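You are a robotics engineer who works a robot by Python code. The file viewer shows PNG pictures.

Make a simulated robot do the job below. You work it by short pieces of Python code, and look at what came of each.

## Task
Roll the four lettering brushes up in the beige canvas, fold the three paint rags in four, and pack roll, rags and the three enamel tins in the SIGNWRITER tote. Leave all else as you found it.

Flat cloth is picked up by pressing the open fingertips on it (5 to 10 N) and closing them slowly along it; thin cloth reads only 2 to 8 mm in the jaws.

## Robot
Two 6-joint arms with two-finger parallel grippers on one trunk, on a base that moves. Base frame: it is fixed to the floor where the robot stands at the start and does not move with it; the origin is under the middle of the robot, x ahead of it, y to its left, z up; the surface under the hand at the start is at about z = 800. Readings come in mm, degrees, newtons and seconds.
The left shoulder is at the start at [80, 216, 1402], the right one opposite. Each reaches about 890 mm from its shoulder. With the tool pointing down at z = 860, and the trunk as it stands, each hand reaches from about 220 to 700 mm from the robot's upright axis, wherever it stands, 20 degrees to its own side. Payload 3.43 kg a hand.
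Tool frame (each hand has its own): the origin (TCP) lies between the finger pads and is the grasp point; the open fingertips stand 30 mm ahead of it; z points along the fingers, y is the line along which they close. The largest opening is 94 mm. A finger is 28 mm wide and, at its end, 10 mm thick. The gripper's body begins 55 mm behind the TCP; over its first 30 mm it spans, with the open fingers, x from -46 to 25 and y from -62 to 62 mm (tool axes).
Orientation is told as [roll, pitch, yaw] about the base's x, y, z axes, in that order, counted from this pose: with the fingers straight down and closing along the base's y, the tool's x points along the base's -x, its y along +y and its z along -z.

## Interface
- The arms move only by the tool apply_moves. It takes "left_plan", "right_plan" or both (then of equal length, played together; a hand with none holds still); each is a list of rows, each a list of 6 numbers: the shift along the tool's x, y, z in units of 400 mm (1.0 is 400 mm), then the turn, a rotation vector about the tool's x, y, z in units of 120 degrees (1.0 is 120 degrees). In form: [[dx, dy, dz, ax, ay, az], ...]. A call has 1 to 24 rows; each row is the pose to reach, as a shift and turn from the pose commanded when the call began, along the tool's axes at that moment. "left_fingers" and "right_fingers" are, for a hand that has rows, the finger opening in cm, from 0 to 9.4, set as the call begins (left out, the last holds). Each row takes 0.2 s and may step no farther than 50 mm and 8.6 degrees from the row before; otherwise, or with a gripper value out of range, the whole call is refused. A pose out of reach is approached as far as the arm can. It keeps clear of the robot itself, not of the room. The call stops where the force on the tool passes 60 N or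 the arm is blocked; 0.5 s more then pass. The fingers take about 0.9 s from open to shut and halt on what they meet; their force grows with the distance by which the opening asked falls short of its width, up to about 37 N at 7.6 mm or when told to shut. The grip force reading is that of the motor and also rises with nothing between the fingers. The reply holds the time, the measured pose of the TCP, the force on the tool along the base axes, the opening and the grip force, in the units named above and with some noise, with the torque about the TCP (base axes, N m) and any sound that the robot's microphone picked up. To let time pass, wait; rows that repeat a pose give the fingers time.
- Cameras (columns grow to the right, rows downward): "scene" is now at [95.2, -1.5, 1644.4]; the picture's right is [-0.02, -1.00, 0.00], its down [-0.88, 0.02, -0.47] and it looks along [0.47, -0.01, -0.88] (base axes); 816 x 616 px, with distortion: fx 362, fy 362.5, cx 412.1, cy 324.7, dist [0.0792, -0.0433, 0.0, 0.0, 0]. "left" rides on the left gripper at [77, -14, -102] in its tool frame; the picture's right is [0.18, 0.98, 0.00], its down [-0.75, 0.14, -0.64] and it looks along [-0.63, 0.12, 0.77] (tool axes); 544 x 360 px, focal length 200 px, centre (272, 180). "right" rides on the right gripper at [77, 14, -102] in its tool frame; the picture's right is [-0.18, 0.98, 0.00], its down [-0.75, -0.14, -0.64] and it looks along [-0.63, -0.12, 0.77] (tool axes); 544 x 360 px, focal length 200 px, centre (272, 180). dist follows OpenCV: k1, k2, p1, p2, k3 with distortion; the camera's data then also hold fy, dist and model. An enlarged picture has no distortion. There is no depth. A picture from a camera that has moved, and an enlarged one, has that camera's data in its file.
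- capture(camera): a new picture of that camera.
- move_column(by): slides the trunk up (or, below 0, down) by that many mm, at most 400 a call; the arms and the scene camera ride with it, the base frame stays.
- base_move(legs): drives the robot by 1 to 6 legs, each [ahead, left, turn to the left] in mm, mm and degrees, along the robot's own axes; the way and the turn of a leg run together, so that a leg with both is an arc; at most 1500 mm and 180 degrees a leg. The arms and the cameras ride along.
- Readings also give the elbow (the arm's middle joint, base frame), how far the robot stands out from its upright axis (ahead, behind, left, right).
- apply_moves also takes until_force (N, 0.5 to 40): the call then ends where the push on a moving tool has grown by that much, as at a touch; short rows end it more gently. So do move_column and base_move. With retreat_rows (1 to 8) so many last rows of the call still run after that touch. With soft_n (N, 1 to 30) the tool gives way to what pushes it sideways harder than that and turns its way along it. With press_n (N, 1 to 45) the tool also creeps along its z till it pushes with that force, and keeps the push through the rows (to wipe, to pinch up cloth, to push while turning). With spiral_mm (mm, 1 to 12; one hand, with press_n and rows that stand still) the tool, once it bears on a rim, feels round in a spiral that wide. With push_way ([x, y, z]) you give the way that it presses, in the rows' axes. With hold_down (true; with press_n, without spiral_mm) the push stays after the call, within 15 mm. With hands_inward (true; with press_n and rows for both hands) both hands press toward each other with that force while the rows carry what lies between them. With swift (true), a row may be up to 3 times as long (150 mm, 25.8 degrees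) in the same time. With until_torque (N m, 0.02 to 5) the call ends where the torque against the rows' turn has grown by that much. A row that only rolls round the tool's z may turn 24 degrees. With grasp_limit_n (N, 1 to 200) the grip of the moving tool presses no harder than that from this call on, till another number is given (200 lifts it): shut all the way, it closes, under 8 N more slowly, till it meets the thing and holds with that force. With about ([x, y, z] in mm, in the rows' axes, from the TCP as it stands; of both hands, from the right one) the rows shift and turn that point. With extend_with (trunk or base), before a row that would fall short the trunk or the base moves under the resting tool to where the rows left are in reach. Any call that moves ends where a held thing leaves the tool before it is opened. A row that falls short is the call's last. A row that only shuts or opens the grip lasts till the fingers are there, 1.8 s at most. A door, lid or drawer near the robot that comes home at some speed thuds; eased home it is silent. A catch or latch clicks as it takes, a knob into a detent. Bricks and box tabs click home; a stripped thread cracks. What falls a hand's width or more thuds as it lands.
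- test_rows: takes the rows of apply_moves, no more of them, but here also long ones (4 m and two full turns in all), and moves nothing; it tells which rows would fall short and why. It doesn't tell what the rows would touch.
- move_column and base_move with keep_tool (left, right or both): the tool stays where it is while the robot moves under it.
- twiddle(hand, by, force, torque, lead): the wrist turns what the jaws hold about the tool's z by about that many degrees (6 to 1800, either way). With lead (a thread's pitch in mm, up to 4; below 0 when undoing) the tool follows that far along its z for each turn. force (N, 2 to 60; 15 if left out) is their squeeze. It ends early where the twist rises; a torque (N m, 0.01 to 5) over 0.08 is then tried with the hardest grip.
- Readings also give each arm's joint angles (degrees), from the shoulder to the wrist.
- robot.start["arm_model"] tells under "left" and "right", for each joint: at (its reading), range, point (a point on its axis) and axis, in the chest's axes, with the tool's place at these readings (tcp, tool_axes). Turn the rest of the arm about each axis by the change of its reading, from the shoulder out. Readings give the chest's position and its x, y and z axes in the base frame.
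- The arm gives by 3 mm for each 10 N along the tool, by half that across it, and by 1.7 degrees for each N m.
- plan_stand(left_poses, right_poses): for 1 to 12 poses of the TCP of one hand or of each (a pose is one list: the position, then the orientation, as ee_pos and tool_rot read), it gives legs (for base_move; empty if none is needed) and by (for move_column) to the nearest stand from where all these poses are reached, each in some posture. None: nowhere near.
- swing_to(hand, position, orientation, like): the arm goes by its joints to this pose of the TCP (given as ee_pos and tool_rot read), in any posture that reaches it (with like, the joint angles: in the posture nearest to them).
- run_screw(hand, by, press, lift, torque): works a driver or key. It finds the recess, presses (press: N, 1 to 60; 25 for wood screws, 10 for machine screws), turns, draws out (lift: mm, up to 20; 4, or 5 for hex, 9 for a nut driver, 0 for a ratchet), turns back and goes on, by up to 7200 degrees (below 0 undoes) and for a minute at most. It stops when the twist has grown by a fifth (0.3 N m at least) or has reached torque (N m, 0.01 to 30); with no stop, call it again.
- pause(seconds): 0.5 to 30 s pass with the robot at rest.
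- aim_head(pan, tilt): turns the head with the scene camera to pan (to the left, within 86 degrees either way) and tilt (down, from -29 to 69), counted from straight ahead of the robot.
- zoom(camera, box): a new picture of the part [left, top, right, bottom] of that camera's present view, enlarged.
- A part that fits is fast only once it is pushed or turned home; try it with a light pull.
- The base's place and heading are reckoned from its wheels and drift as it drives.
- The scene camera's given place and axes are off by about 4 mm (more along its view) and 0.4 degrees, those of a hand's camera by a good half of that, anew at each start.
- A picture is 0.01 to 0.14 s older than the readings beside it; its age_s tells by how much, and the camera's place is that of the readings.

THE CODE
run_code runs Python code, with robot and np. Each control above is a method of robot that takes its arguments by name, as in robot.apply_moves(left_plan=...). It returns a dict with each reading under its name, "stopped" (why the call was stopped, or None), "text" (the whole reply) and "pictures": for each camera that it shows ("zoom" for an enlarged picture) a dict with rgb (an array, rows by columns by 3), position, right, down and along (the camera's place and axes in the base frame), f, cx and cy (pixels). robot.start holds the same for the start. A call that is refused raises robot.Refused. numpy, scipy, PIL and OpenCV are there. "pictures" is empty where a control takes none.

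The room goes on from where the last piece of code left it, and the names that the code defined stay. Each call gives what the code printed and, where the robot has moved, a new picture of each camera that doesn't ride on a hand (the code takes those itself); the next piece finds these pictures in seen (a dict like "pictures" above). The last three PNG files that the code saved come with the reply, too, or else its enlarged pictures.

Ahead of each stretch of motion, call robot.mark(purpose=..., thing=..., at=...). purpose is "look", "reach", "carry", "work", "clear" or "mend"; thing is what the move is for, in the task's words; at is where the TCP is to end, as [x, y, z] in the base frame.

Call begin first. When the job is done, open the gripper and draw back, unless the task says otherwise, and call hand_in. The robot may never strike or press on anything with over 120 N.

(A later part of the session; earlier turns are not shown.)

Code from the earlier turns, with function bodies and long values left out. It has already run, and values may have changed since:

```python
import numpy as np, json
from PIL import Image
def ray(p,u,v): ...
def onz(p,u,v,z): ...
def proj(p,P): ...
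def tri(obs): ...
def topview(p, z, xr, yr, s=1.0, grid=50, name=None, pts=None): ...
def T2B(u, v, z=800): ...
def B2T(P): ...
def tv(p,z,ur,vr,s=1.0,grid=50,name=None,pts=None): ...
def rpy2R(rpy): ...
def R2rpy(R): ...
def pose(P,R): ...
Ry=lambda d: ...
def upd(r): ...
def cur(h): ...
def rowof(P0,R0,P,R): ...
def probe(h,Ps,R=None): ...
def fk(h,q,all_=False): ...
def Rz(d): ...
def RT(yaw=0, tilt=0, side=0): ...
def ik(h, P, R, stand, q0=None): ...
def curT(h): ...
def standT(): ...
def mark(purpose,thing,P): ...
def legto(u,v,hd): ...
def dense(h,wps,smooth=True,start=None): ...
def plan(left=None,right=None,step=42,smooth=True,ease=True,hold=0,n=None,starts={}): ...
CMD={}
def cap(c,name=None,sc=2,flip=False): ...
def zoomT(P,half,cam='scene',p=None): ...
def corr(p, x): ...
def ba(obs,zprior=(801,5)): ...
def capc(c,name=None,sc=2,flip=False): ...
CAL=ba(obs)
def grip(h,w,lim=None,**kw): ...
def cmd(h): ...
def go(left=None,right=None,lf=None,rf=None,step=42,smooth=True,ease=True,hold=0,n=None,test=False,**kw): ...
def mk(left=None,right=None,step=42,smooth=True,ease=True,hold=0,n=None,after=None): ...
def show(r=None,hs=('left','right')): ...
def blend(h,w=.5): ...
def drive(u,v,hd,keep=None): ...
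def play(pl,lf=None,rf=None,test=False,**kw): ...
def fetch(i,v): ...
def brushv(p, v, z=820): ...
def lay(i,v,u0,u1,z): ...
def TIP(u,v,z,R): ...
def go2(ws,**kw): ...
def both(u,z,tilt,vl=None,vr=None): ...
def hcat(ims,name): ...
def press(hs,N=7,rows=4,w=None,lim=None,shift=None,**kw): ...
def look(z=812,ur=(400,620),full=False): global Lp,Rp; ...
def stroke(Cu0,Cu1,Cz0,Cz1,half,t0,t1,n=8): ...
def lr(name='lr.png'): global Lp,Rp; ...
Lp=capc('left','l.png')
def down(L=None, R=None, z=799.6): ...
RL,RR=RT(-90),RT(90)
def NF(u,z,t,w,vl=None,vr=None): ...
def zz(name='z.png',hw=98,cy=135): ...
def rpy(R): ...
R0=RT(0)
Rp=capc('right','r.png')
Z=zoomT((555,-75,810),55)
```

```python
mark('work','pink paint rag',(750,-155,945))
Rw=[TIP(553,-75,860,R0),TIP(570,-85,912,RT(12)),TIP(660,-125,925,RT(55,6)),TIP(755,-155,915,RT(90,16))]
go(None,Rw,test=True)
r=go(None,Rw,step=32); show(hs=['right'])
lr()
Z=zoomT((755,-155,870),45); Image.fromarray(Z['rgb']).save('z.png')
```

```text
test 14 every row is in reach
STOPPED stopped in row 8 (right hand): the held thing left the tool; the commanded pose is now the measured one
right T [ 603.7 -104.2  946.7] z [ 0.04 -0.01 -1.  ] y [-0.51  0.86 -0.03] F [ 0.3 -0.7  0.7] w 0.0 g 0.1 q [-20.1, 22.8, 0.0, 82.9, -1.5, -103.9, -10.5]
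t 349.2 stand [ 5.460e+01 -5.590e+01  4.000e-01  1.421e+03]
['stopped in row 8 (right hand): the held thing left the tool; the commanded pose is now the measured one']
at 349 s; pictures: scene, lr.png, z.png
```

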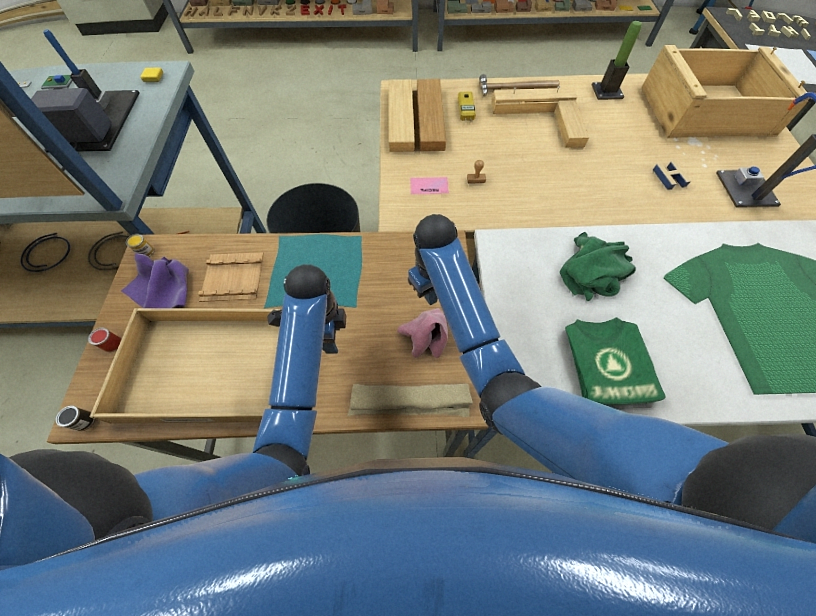

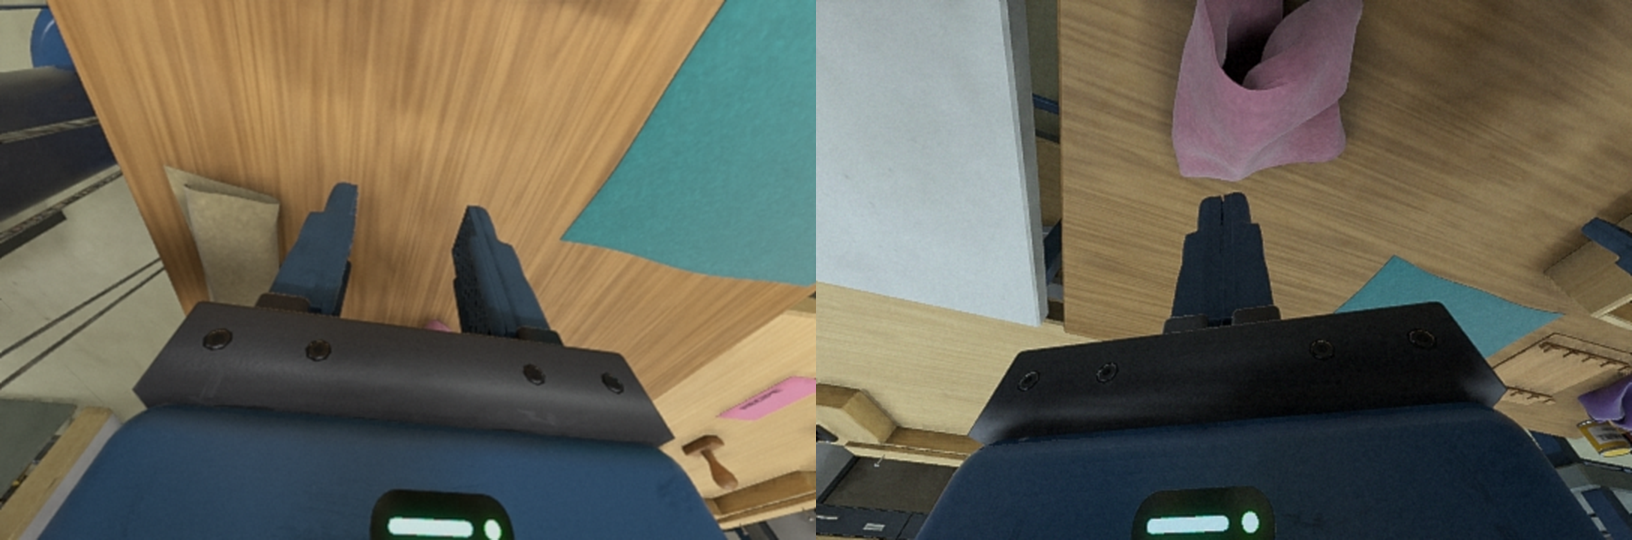

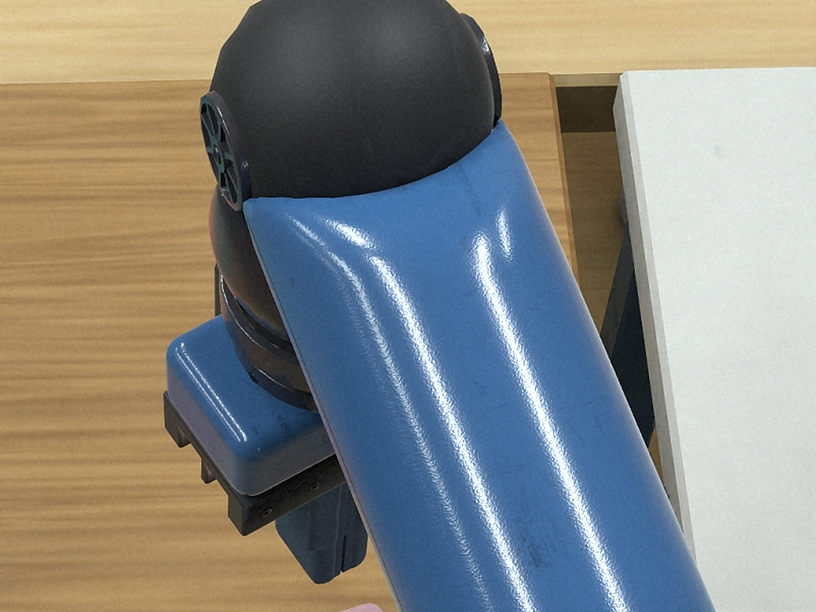

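```python
Z=corr(zoomT((560,-80,820),32),CAL['scene']); Image.fromarray(Z['rgb']).resize((1224,918),Image.LANCZOS).save('z.png')
tv(Z,802,(470,660),(-170,20),4,10,'top.png')
z=robot.zoom(camera='right',box=[190,0,400,140])['pictures']['zoom']; Image.fromarray(z['rgb']).resize((1088,720),Image.LANCZOS).save('z2.png')
```

```text
at 349 s; pictures: z.png, top.png, z2.png
```

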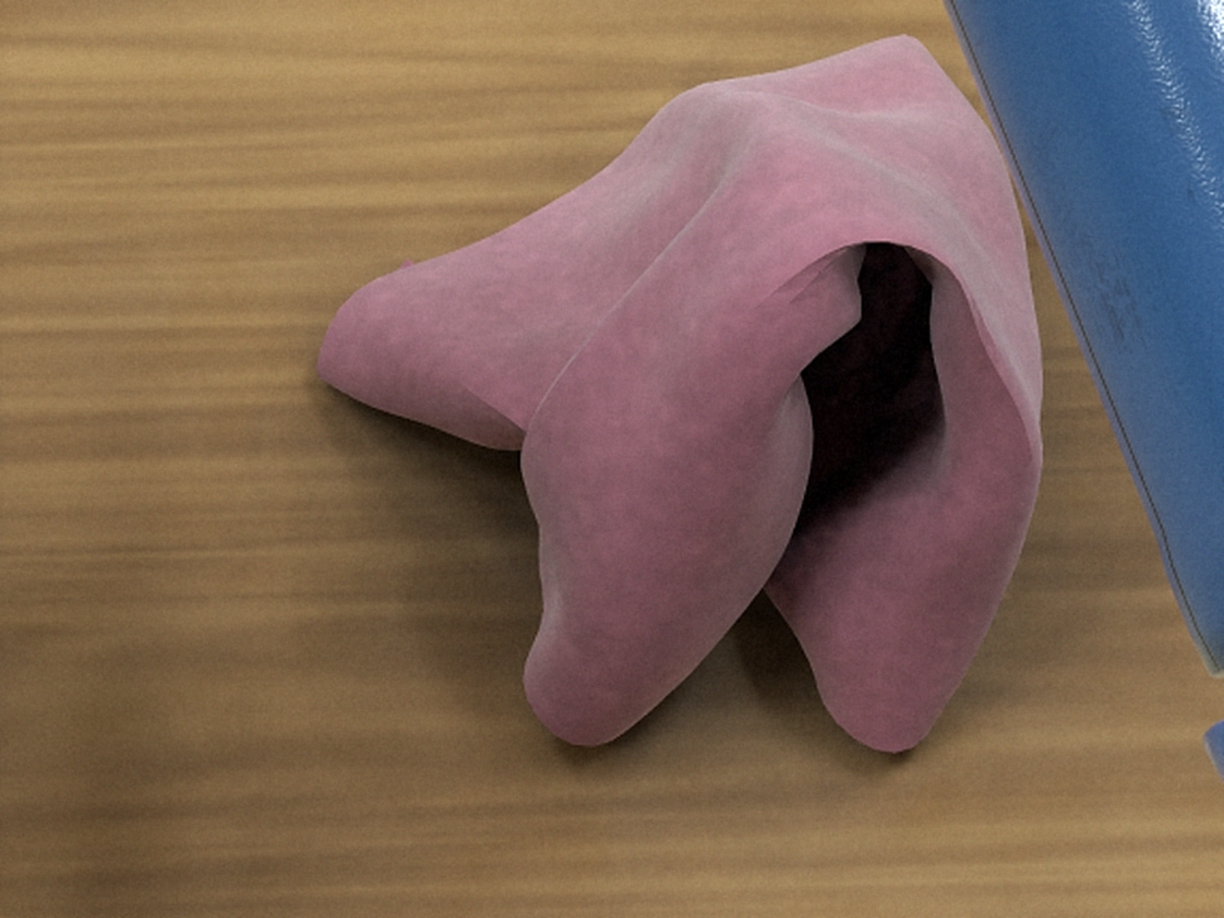

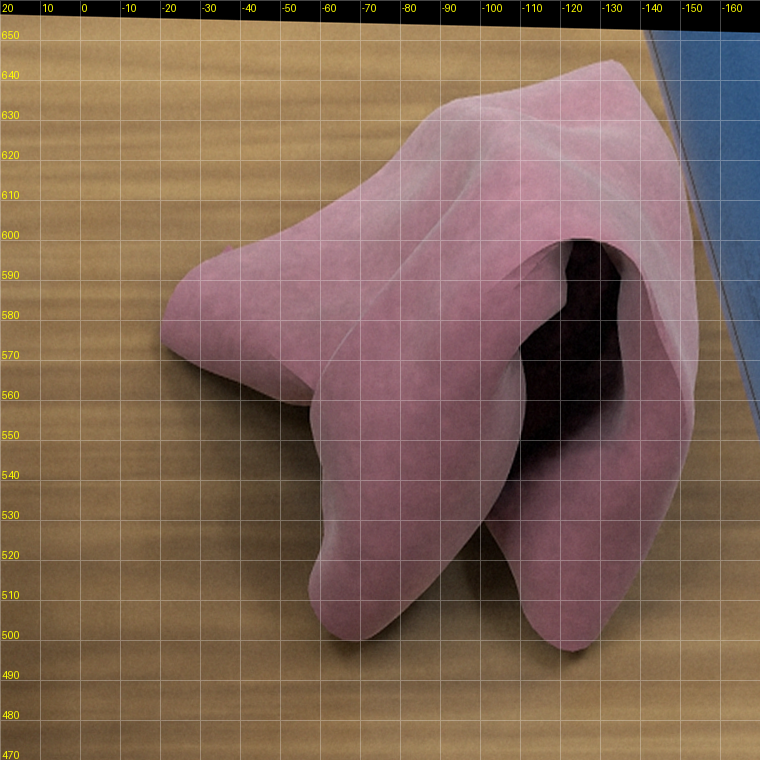

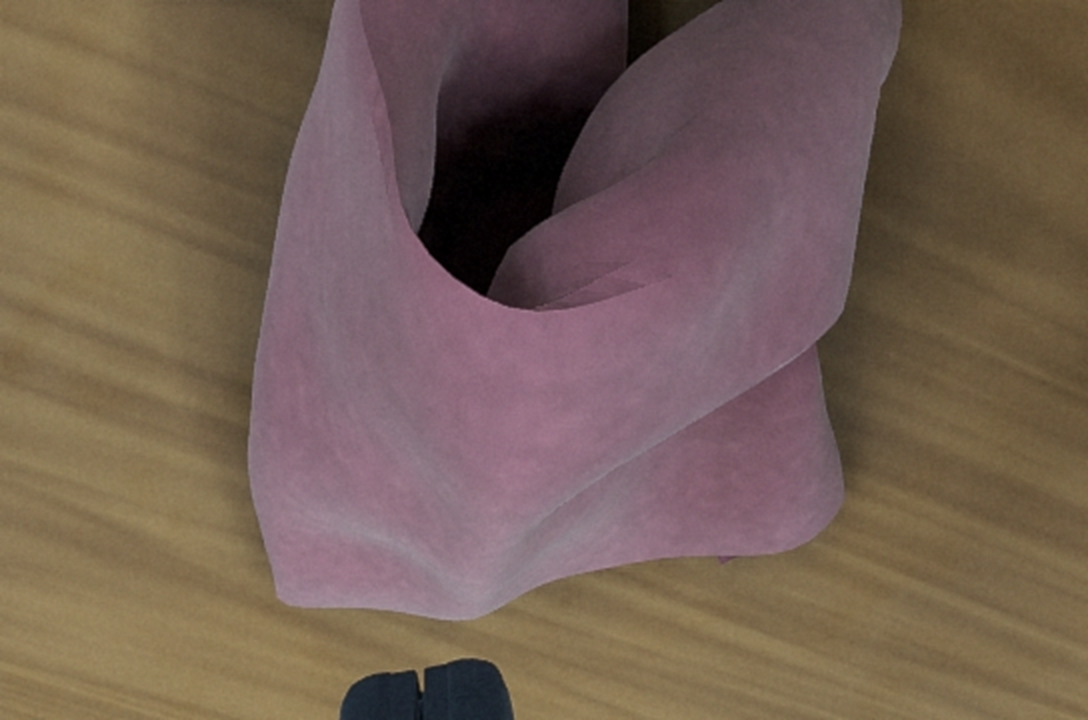

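```python
mark('mend','pink paint rag',(510,-68,885))
RLa=RT(-18)
Lw=[TIP(505,40,890,RT(-55)),TIP(508,-66,862,RLa)]
Rw=[TIP(550,-200,915,RT(20)),TIP(505,-245,880,RT(10))]
go(Lw,Rw,test=True)
r=go(Lw,Rw,lf=42,rf=44,grasp_limit_n=200); show()
lr()
tv(Lp,815,(450,620),(-170,20),4,10,'top.png')
```

```text
test 10 every row is in reach
left T [507.8 -66.7 892.4] z [-0. -0. -1.] y [ 0.31  0.95 -0.  ] F [-1.3  1.6  2.1] w 41.5 g 0.0 q [-31.3, 13.0, 0.0, 87.4, 0.1, -100.4, 13.3]
right T [ 504.6 -244.8  910.1] z [ 0. -0. -1.] y [-0.18  0.98 -0.  ] F [ 0.4  0.1 -0.1] w 43.6 g 0.0 q [-4.0, 2.9, 0.0, 103.6, -0.1, -106.4, -6.0]
t 351.6 stand [ 5.460e+01 -5.590e+01  4.000e-01  1.421e+03]
at 352 s; pictures: scene, lr.png, top.png
```

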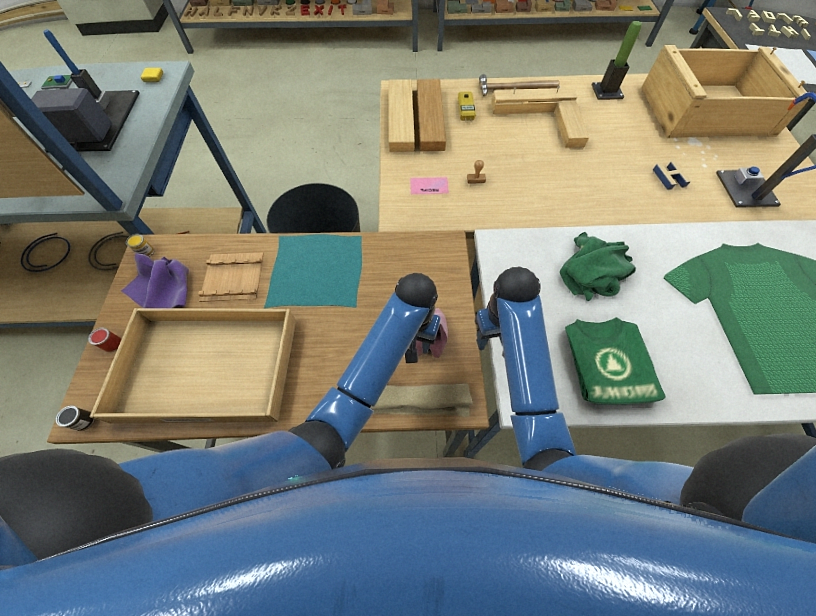

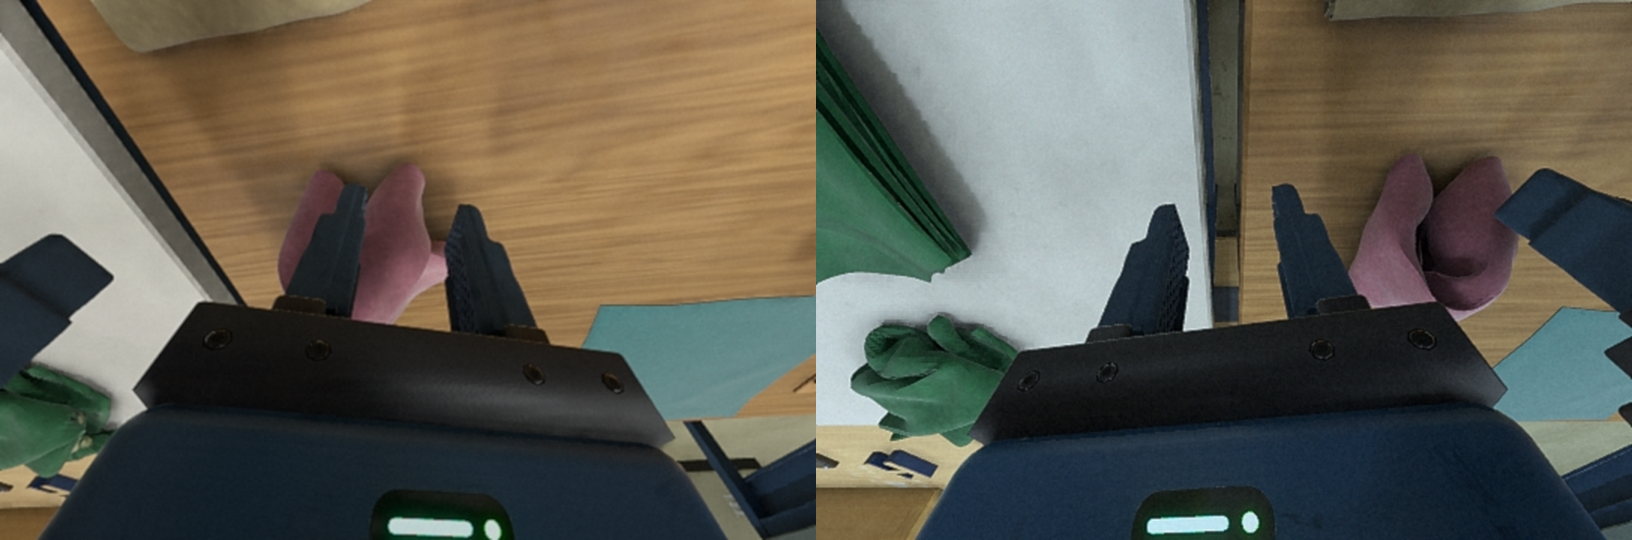

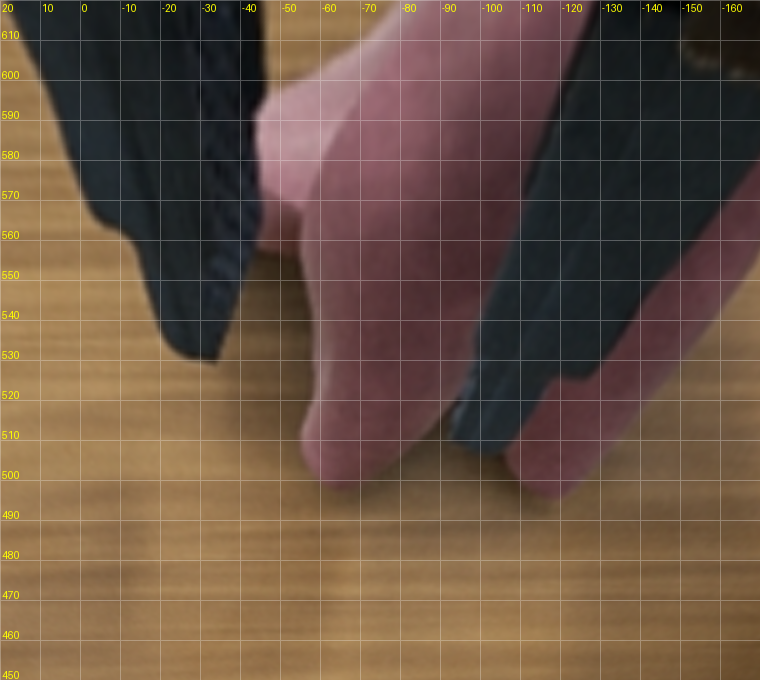

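```python
zl=corr(robot.zoom(camera='left',box=[175,95,325,195])['pictures']['zoom'],CAL['left']); zr=corr(robot.zoom(camera='right',box=[335,90,515,210])['pictures']['zoom'],CAL['right'])
def br(im,g=1.6): return Image.fromarray((255*np.clip(im/255.,0,1)**(1/g)).astype(np.uint8))
hcat([br(z['rgb']).resize((816,540),Image.LANCZOS) for z in (zl,zr)],'z.png')
```

```text
at 352 s; pictures: z.png
```

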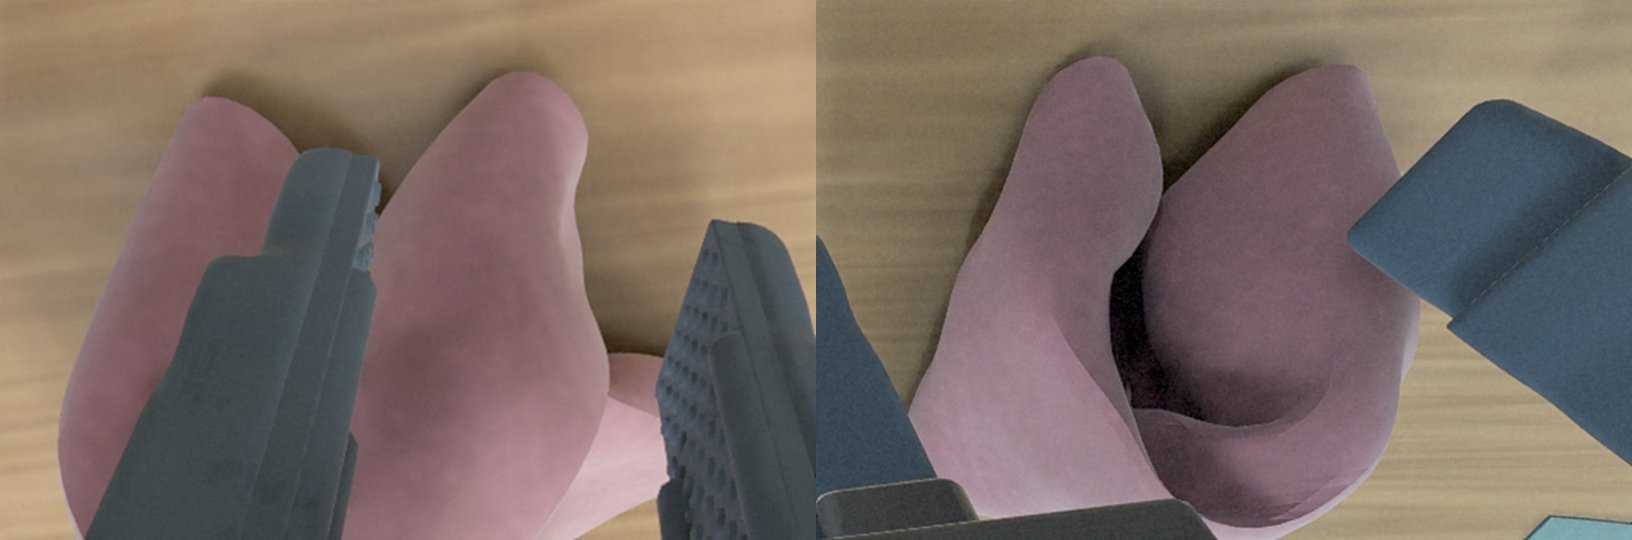

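```python
mark('mend','pink paint rag',(513,-70,834))
r=go([TIP(511,-69,830,RLa),TIP(513,-70,804,RLa)],None,step=16); show(hs=['left'])
r=grip('left',0,20); show(hs=['left'])
zz('z2.png',hw=110,cy=130)
```

```text
left T [513.1 -69.5 834. ] z [-0. -0. -1.] y [ 0.31  0.95 -0.  ] F [-1.6  1.   0.5] w 41.5 g 0.1 q [-31.3, 14.3, 0.0, 75.2, 0.2, -89.4, 13.1]
t 353.1 stand [ 5.460e+01 -5.590e+01  4.000e-01  1.421e+03]
left T [512.8 -69.9 834.3] z [-0. -0. -1.] y [ 0.31  0.95 -0.  ] F [-0.9 -0.4  0.4] w 6.8 g 33.3 q [-31.4, 14.3, 0.0, 75.2, 0.1, -89.5, 13.1]
t 355.6 stand [ 5.460e+01 -5.590e+01  4.000e-01  1.421e+03]
at 356 s; pictures: scene, z2.png
```

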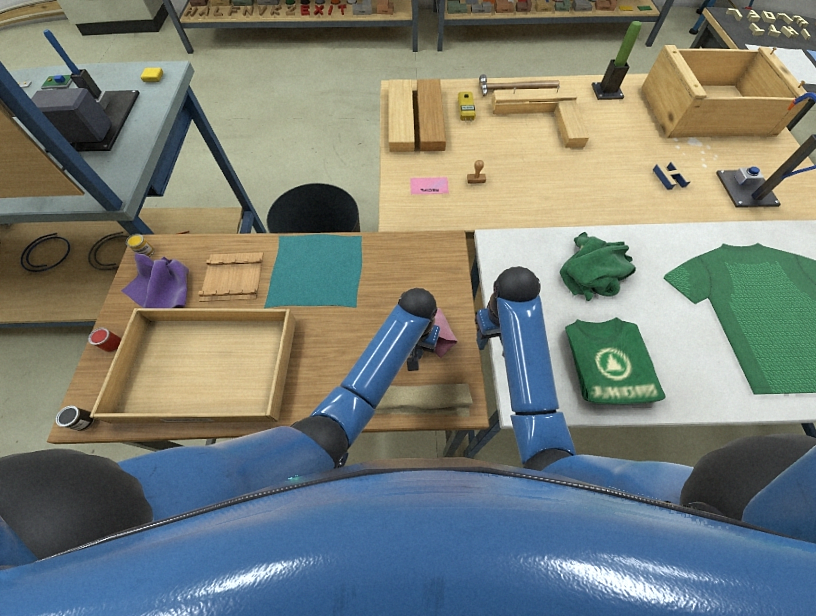

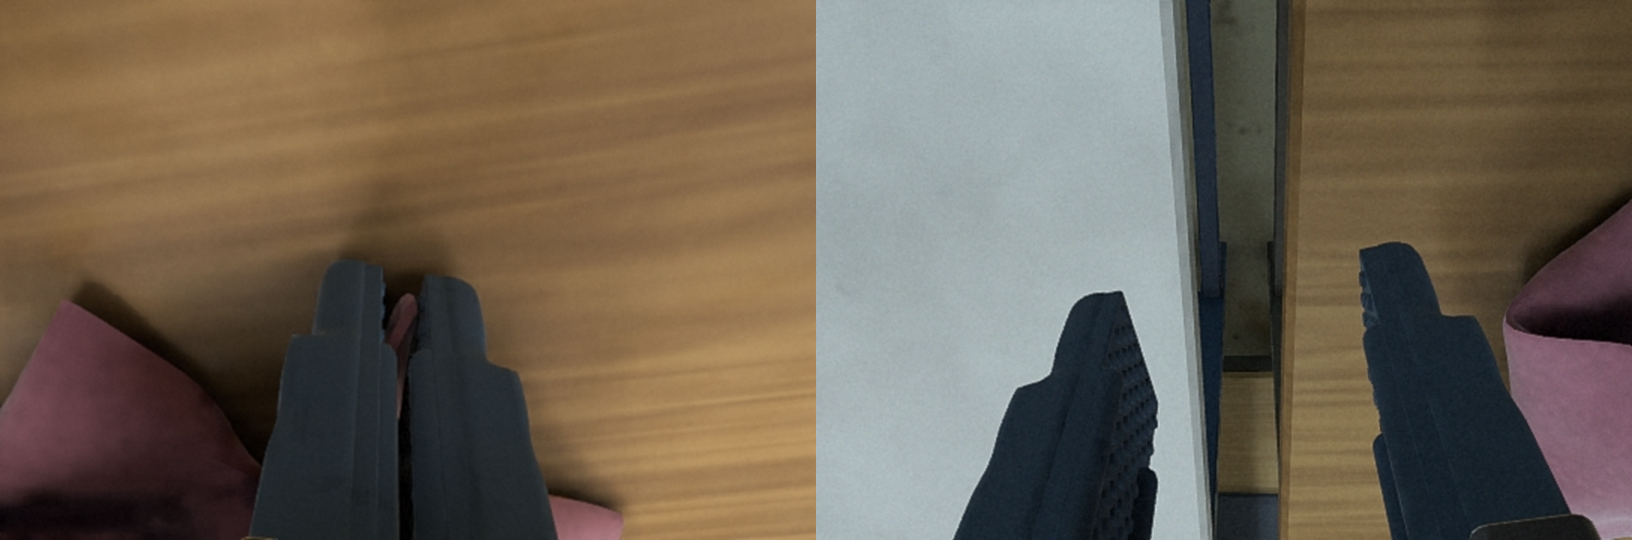

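```python
mark('mend','pink paint rag',(535,35,848))
r=go([TIP(513,-45,816,RT(-38)),TIP(535,35,818,RL)],None,step=24); show(hs=['left'])
lr()
Z=corr(zoomT((570,-80,820),52),CAL['scene']); Image.fromarray(Z['rgb']).resize((1224,918),Image.LANCZOS).save('z.png')
tv(Z,806,(470,680),(-230,70),3.5,25,'top.png')
```

```text
left T [535.5  35.  848.3] z [ 0. -0. -1.] y [1. 0. 0.] F [-1.   2.2  2.4] w 6.8 g 33.0 q [-17.4, 10.3, 0.0, 83.2, 0.0, -93.5, -72.6]
t 359.7 stand [ 5.460e+01 -5.590e+01  4.000e-01  1.421e+03]
at 361 s; pictures: scene, lr.png, z.png, top.png
```

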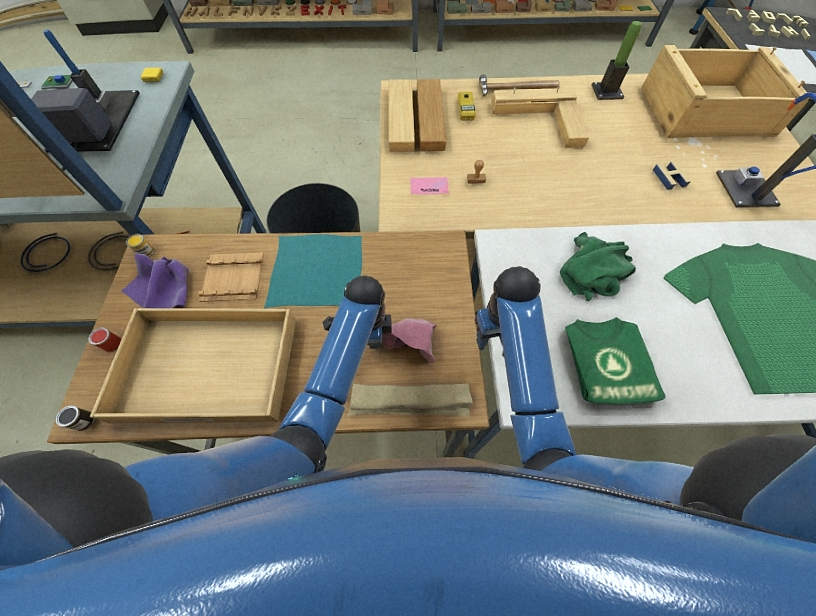

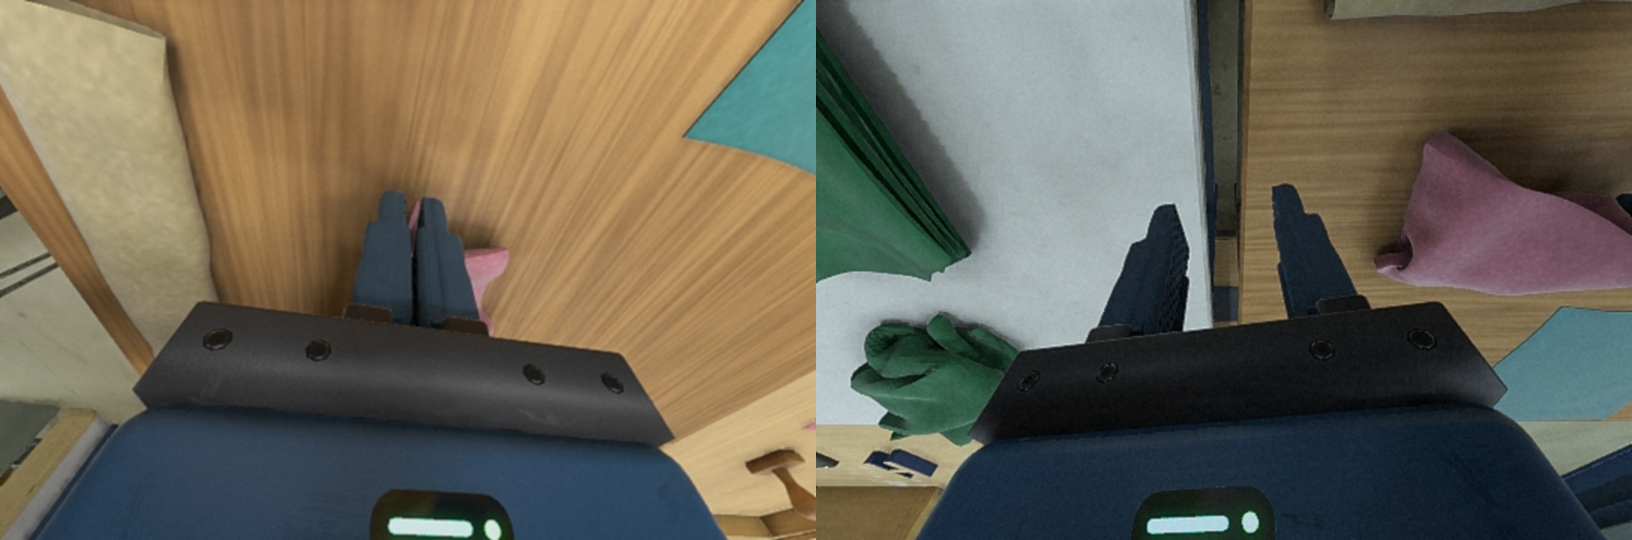

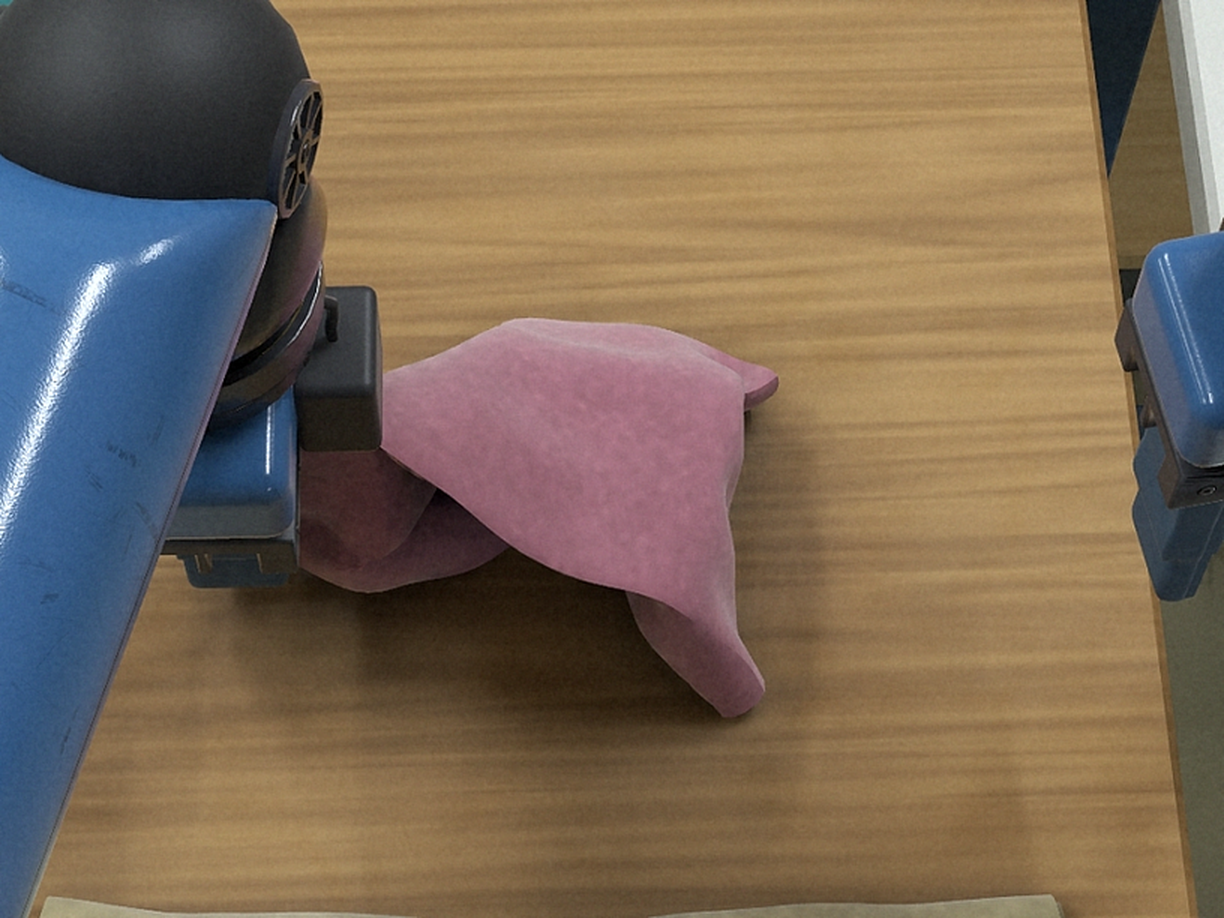

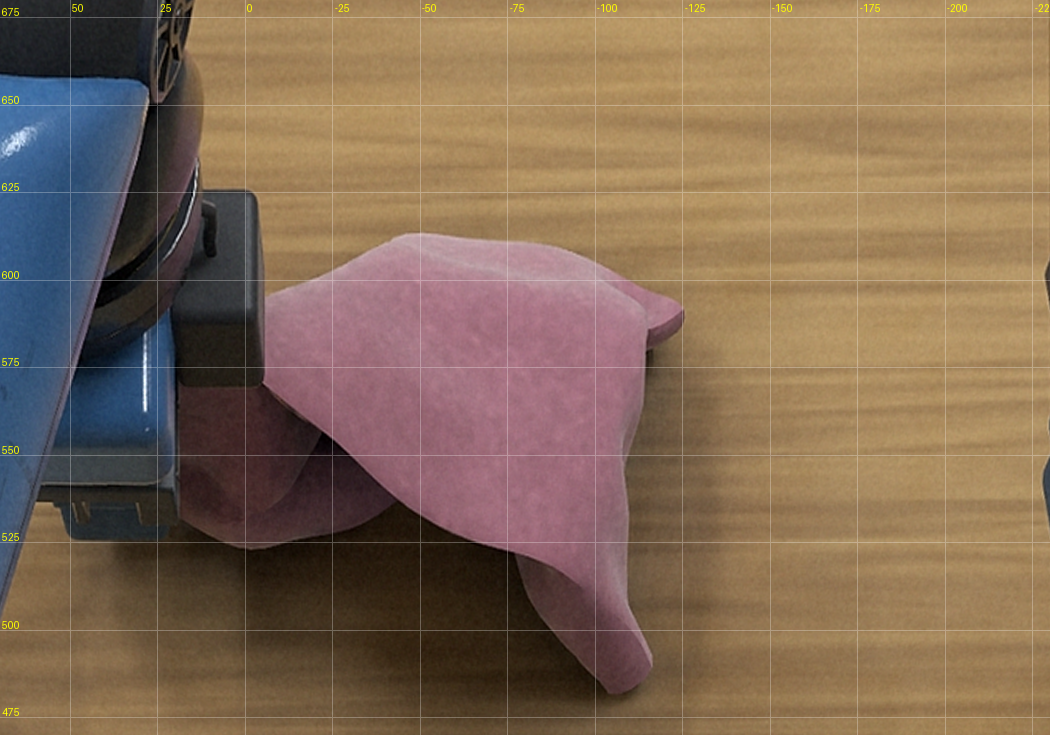

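```python
zr=corr(robot.zoom(camera='right',box=[350,70,544,198])['pictures']['zoom'],CAL['right'])
br(zr['rgb']).resize((1088,720),Image.LANCZOS).save('z.png')
tv(zr,806,(460,640),(-170,20),4,10,'top.png')
for yaw in (25,35,45):
    Ra=RT(yaw); go(None,[TIP(490,-150,885,RT(20)),TIP(494,-106,860,Ra),TIP(496,-104,804,Ra)],test=True)
```

```text
test 6 every row is in reach
test 7 every row is in reach
test 8 every row is in reach
at 362 s; pictures: scene, z.png, top.png
```

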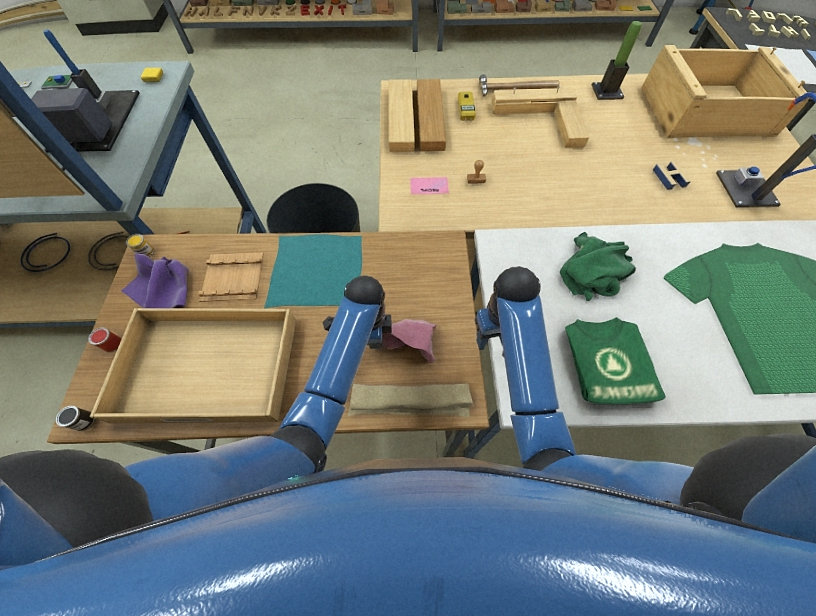

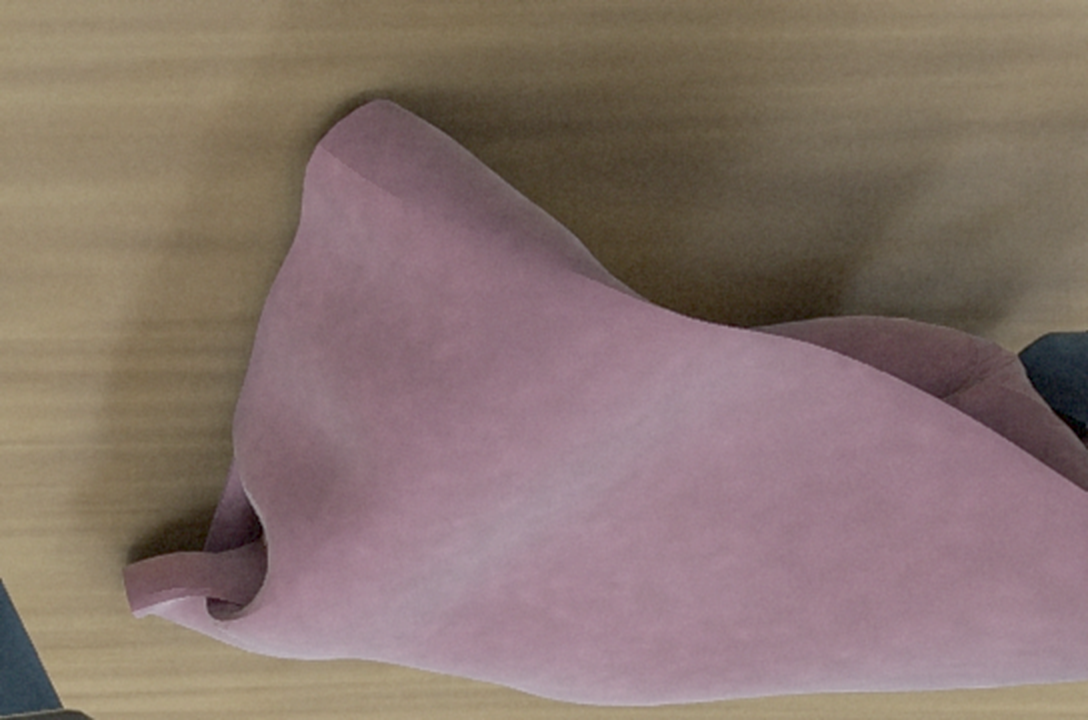

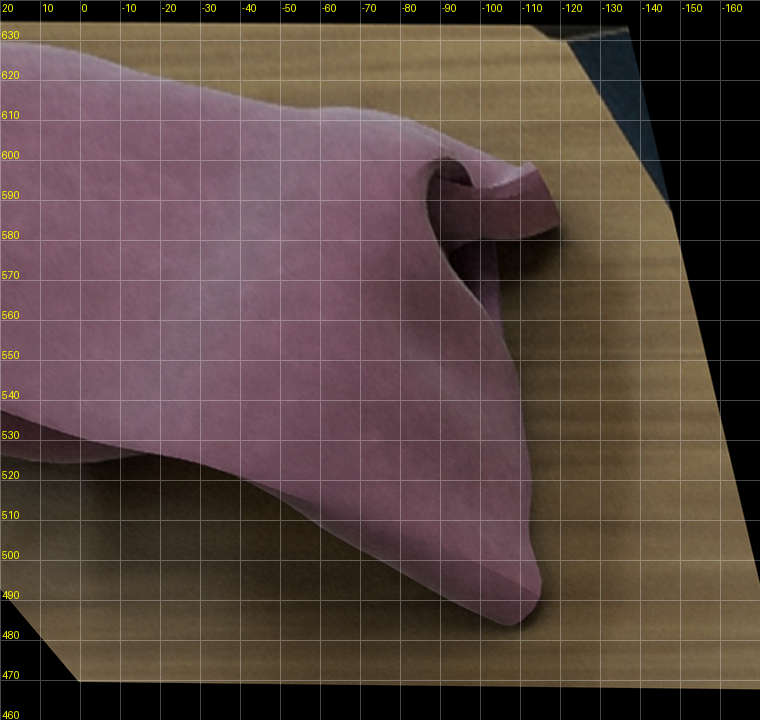

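```python
Ra=RT(35)
mark('mend','pink paint rag',(496,-103,834))
r=go(None,[TIP(484,-165,858,RT(25)),TIP(478,-116,822,Ra),TIP(496,-103,804,Ra)],step=26); show(hs=['right'])
Rp=capc('right','r.png')
r=grip('right',0,20); show(hs=['right'])
zz('z2.png',hw=110,cy=130)
```

```text
right T [ 496.2 -103.1  834.6] z [-0.  0. -1.] y [-0.57  0.82  0.  ] F [-0.4 -1.2 -0.9] w 43.6 g 0.0 q [-24.7, 6.7, 0.0, 85.3, 0.2, -92.0, -9.9]
t 364.1 stand [ 5.460e+01 -5.590e+01  4.000e-01  1.421e+03]
right T [ 496.1 -103.2  834. ] z [-0.  0. -1.] y [-0.57  0.82  0.  ] F [-0.2 -1.  -0.5] w 11.1 g 17.8 q [-24.7, 6.8, 0.0, 85.1, 0.2, -92.0, -9.9]
t 366.4 stand [ 5.460e+01 -5.590e+01  4.000e-01  1.421e+03]
at 367 s; pictures: scene, r.png, z2.png
```

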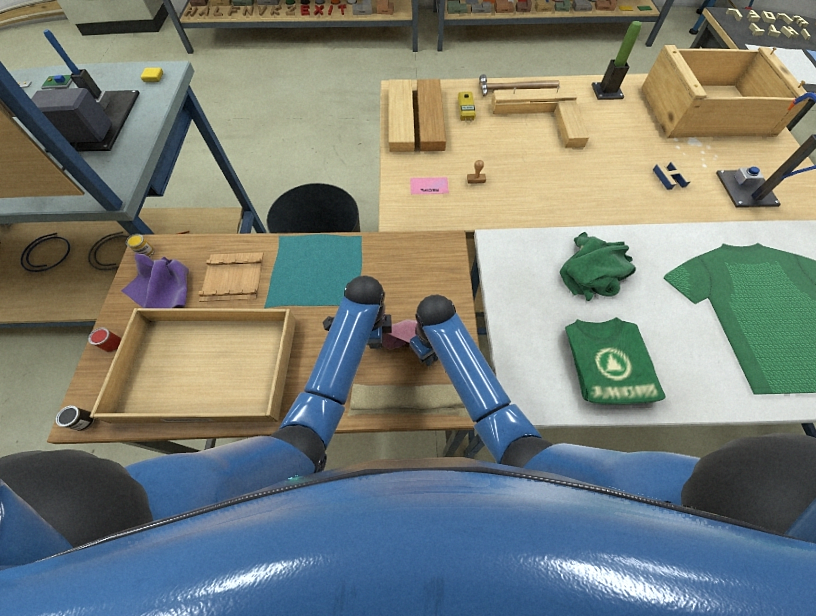

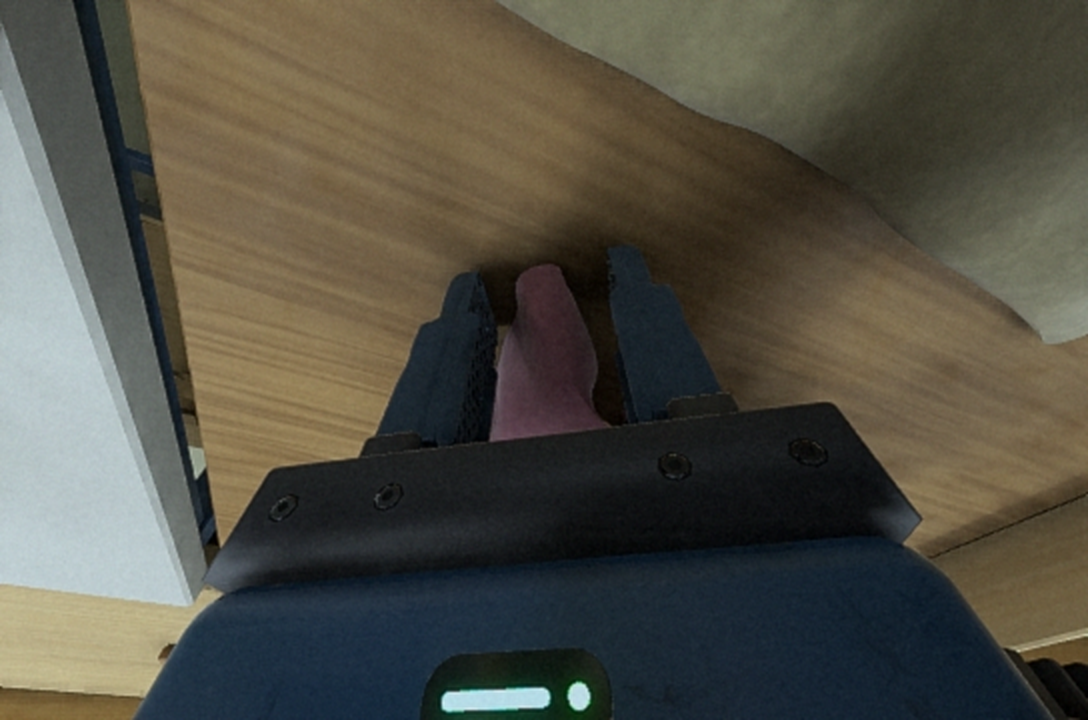

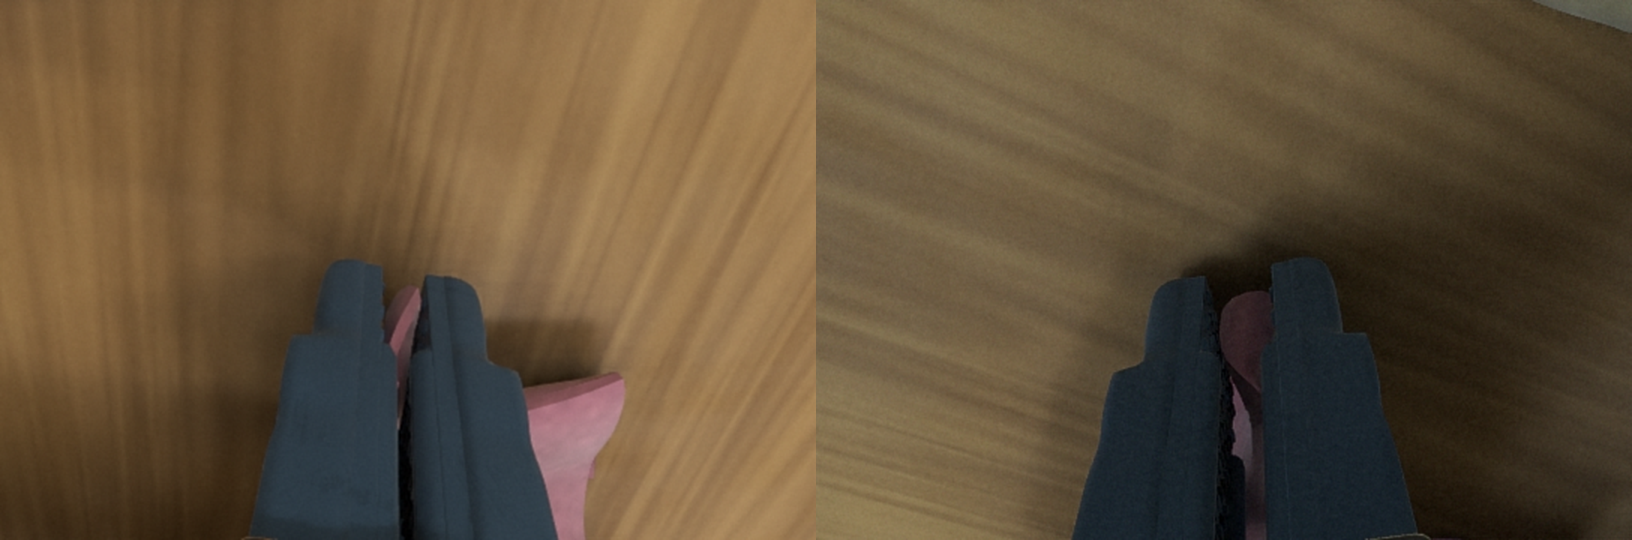

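```python
r=grip('right',0,200); show(hs=['right'])
mark('mend','pink paint rag',(600,35,965))
Lw=[TIP(540,35,850,RL),TIP(600,33,938,RT(-90,8))]
Rw=[TIP(520,-140,845,RT(68)),TIP(600,-174,938,RT(90,8))]
r=go(Lw,Rw,step=24); show()
lr()
Z=zoomT((600,-70,870),65); Image.fromarray(Z['rgb']).resize((1224,918),Image.LANCZOS).save('z.png')
zz('z2.png',hw=80,cy=112)
```

```text
right T [ 496.4 -103.2  834.6] z [-0.  0. -1.] y [-0.57  0.82  0.  ] F [ 1.4 -1.9 -1.1] w 6.5 g 24.4 q [-24.7, 6.8, 0.0, 85.2, 0.2, -92.1, -9.9]
t 367.3 stand [ 5.460e+01 -5.590e+01  4.000e-01  1.421e+03]
left T [595.4  28.4 967.8] z [ 0.14  0.01 -0.99] y [ 0.99 -0.    0.14] F [ -0.7 -11.4  -0.3] w 6.5 g 32.4 q [-17.2, 17.4, 0.0, 94.6, -2.8, -104.3, -73.9]
right T [ 596.  -170.5  968.6] z [ 0.14  0.   -0.99] y [-0.99 -0.01 -0.14] F [-1.6 12.  -1.3] w 6.5 g 23.3 q [-12.9, 16.2, 0.0, 96.6, -1.6, -105.0, -77.8]
t 370.6 stand [ 5.460e+01 -5.590e+01  4.000e-01  1.421e+03]
at 372 s; pictures: scene, lr.png, z.png, z2.png
```

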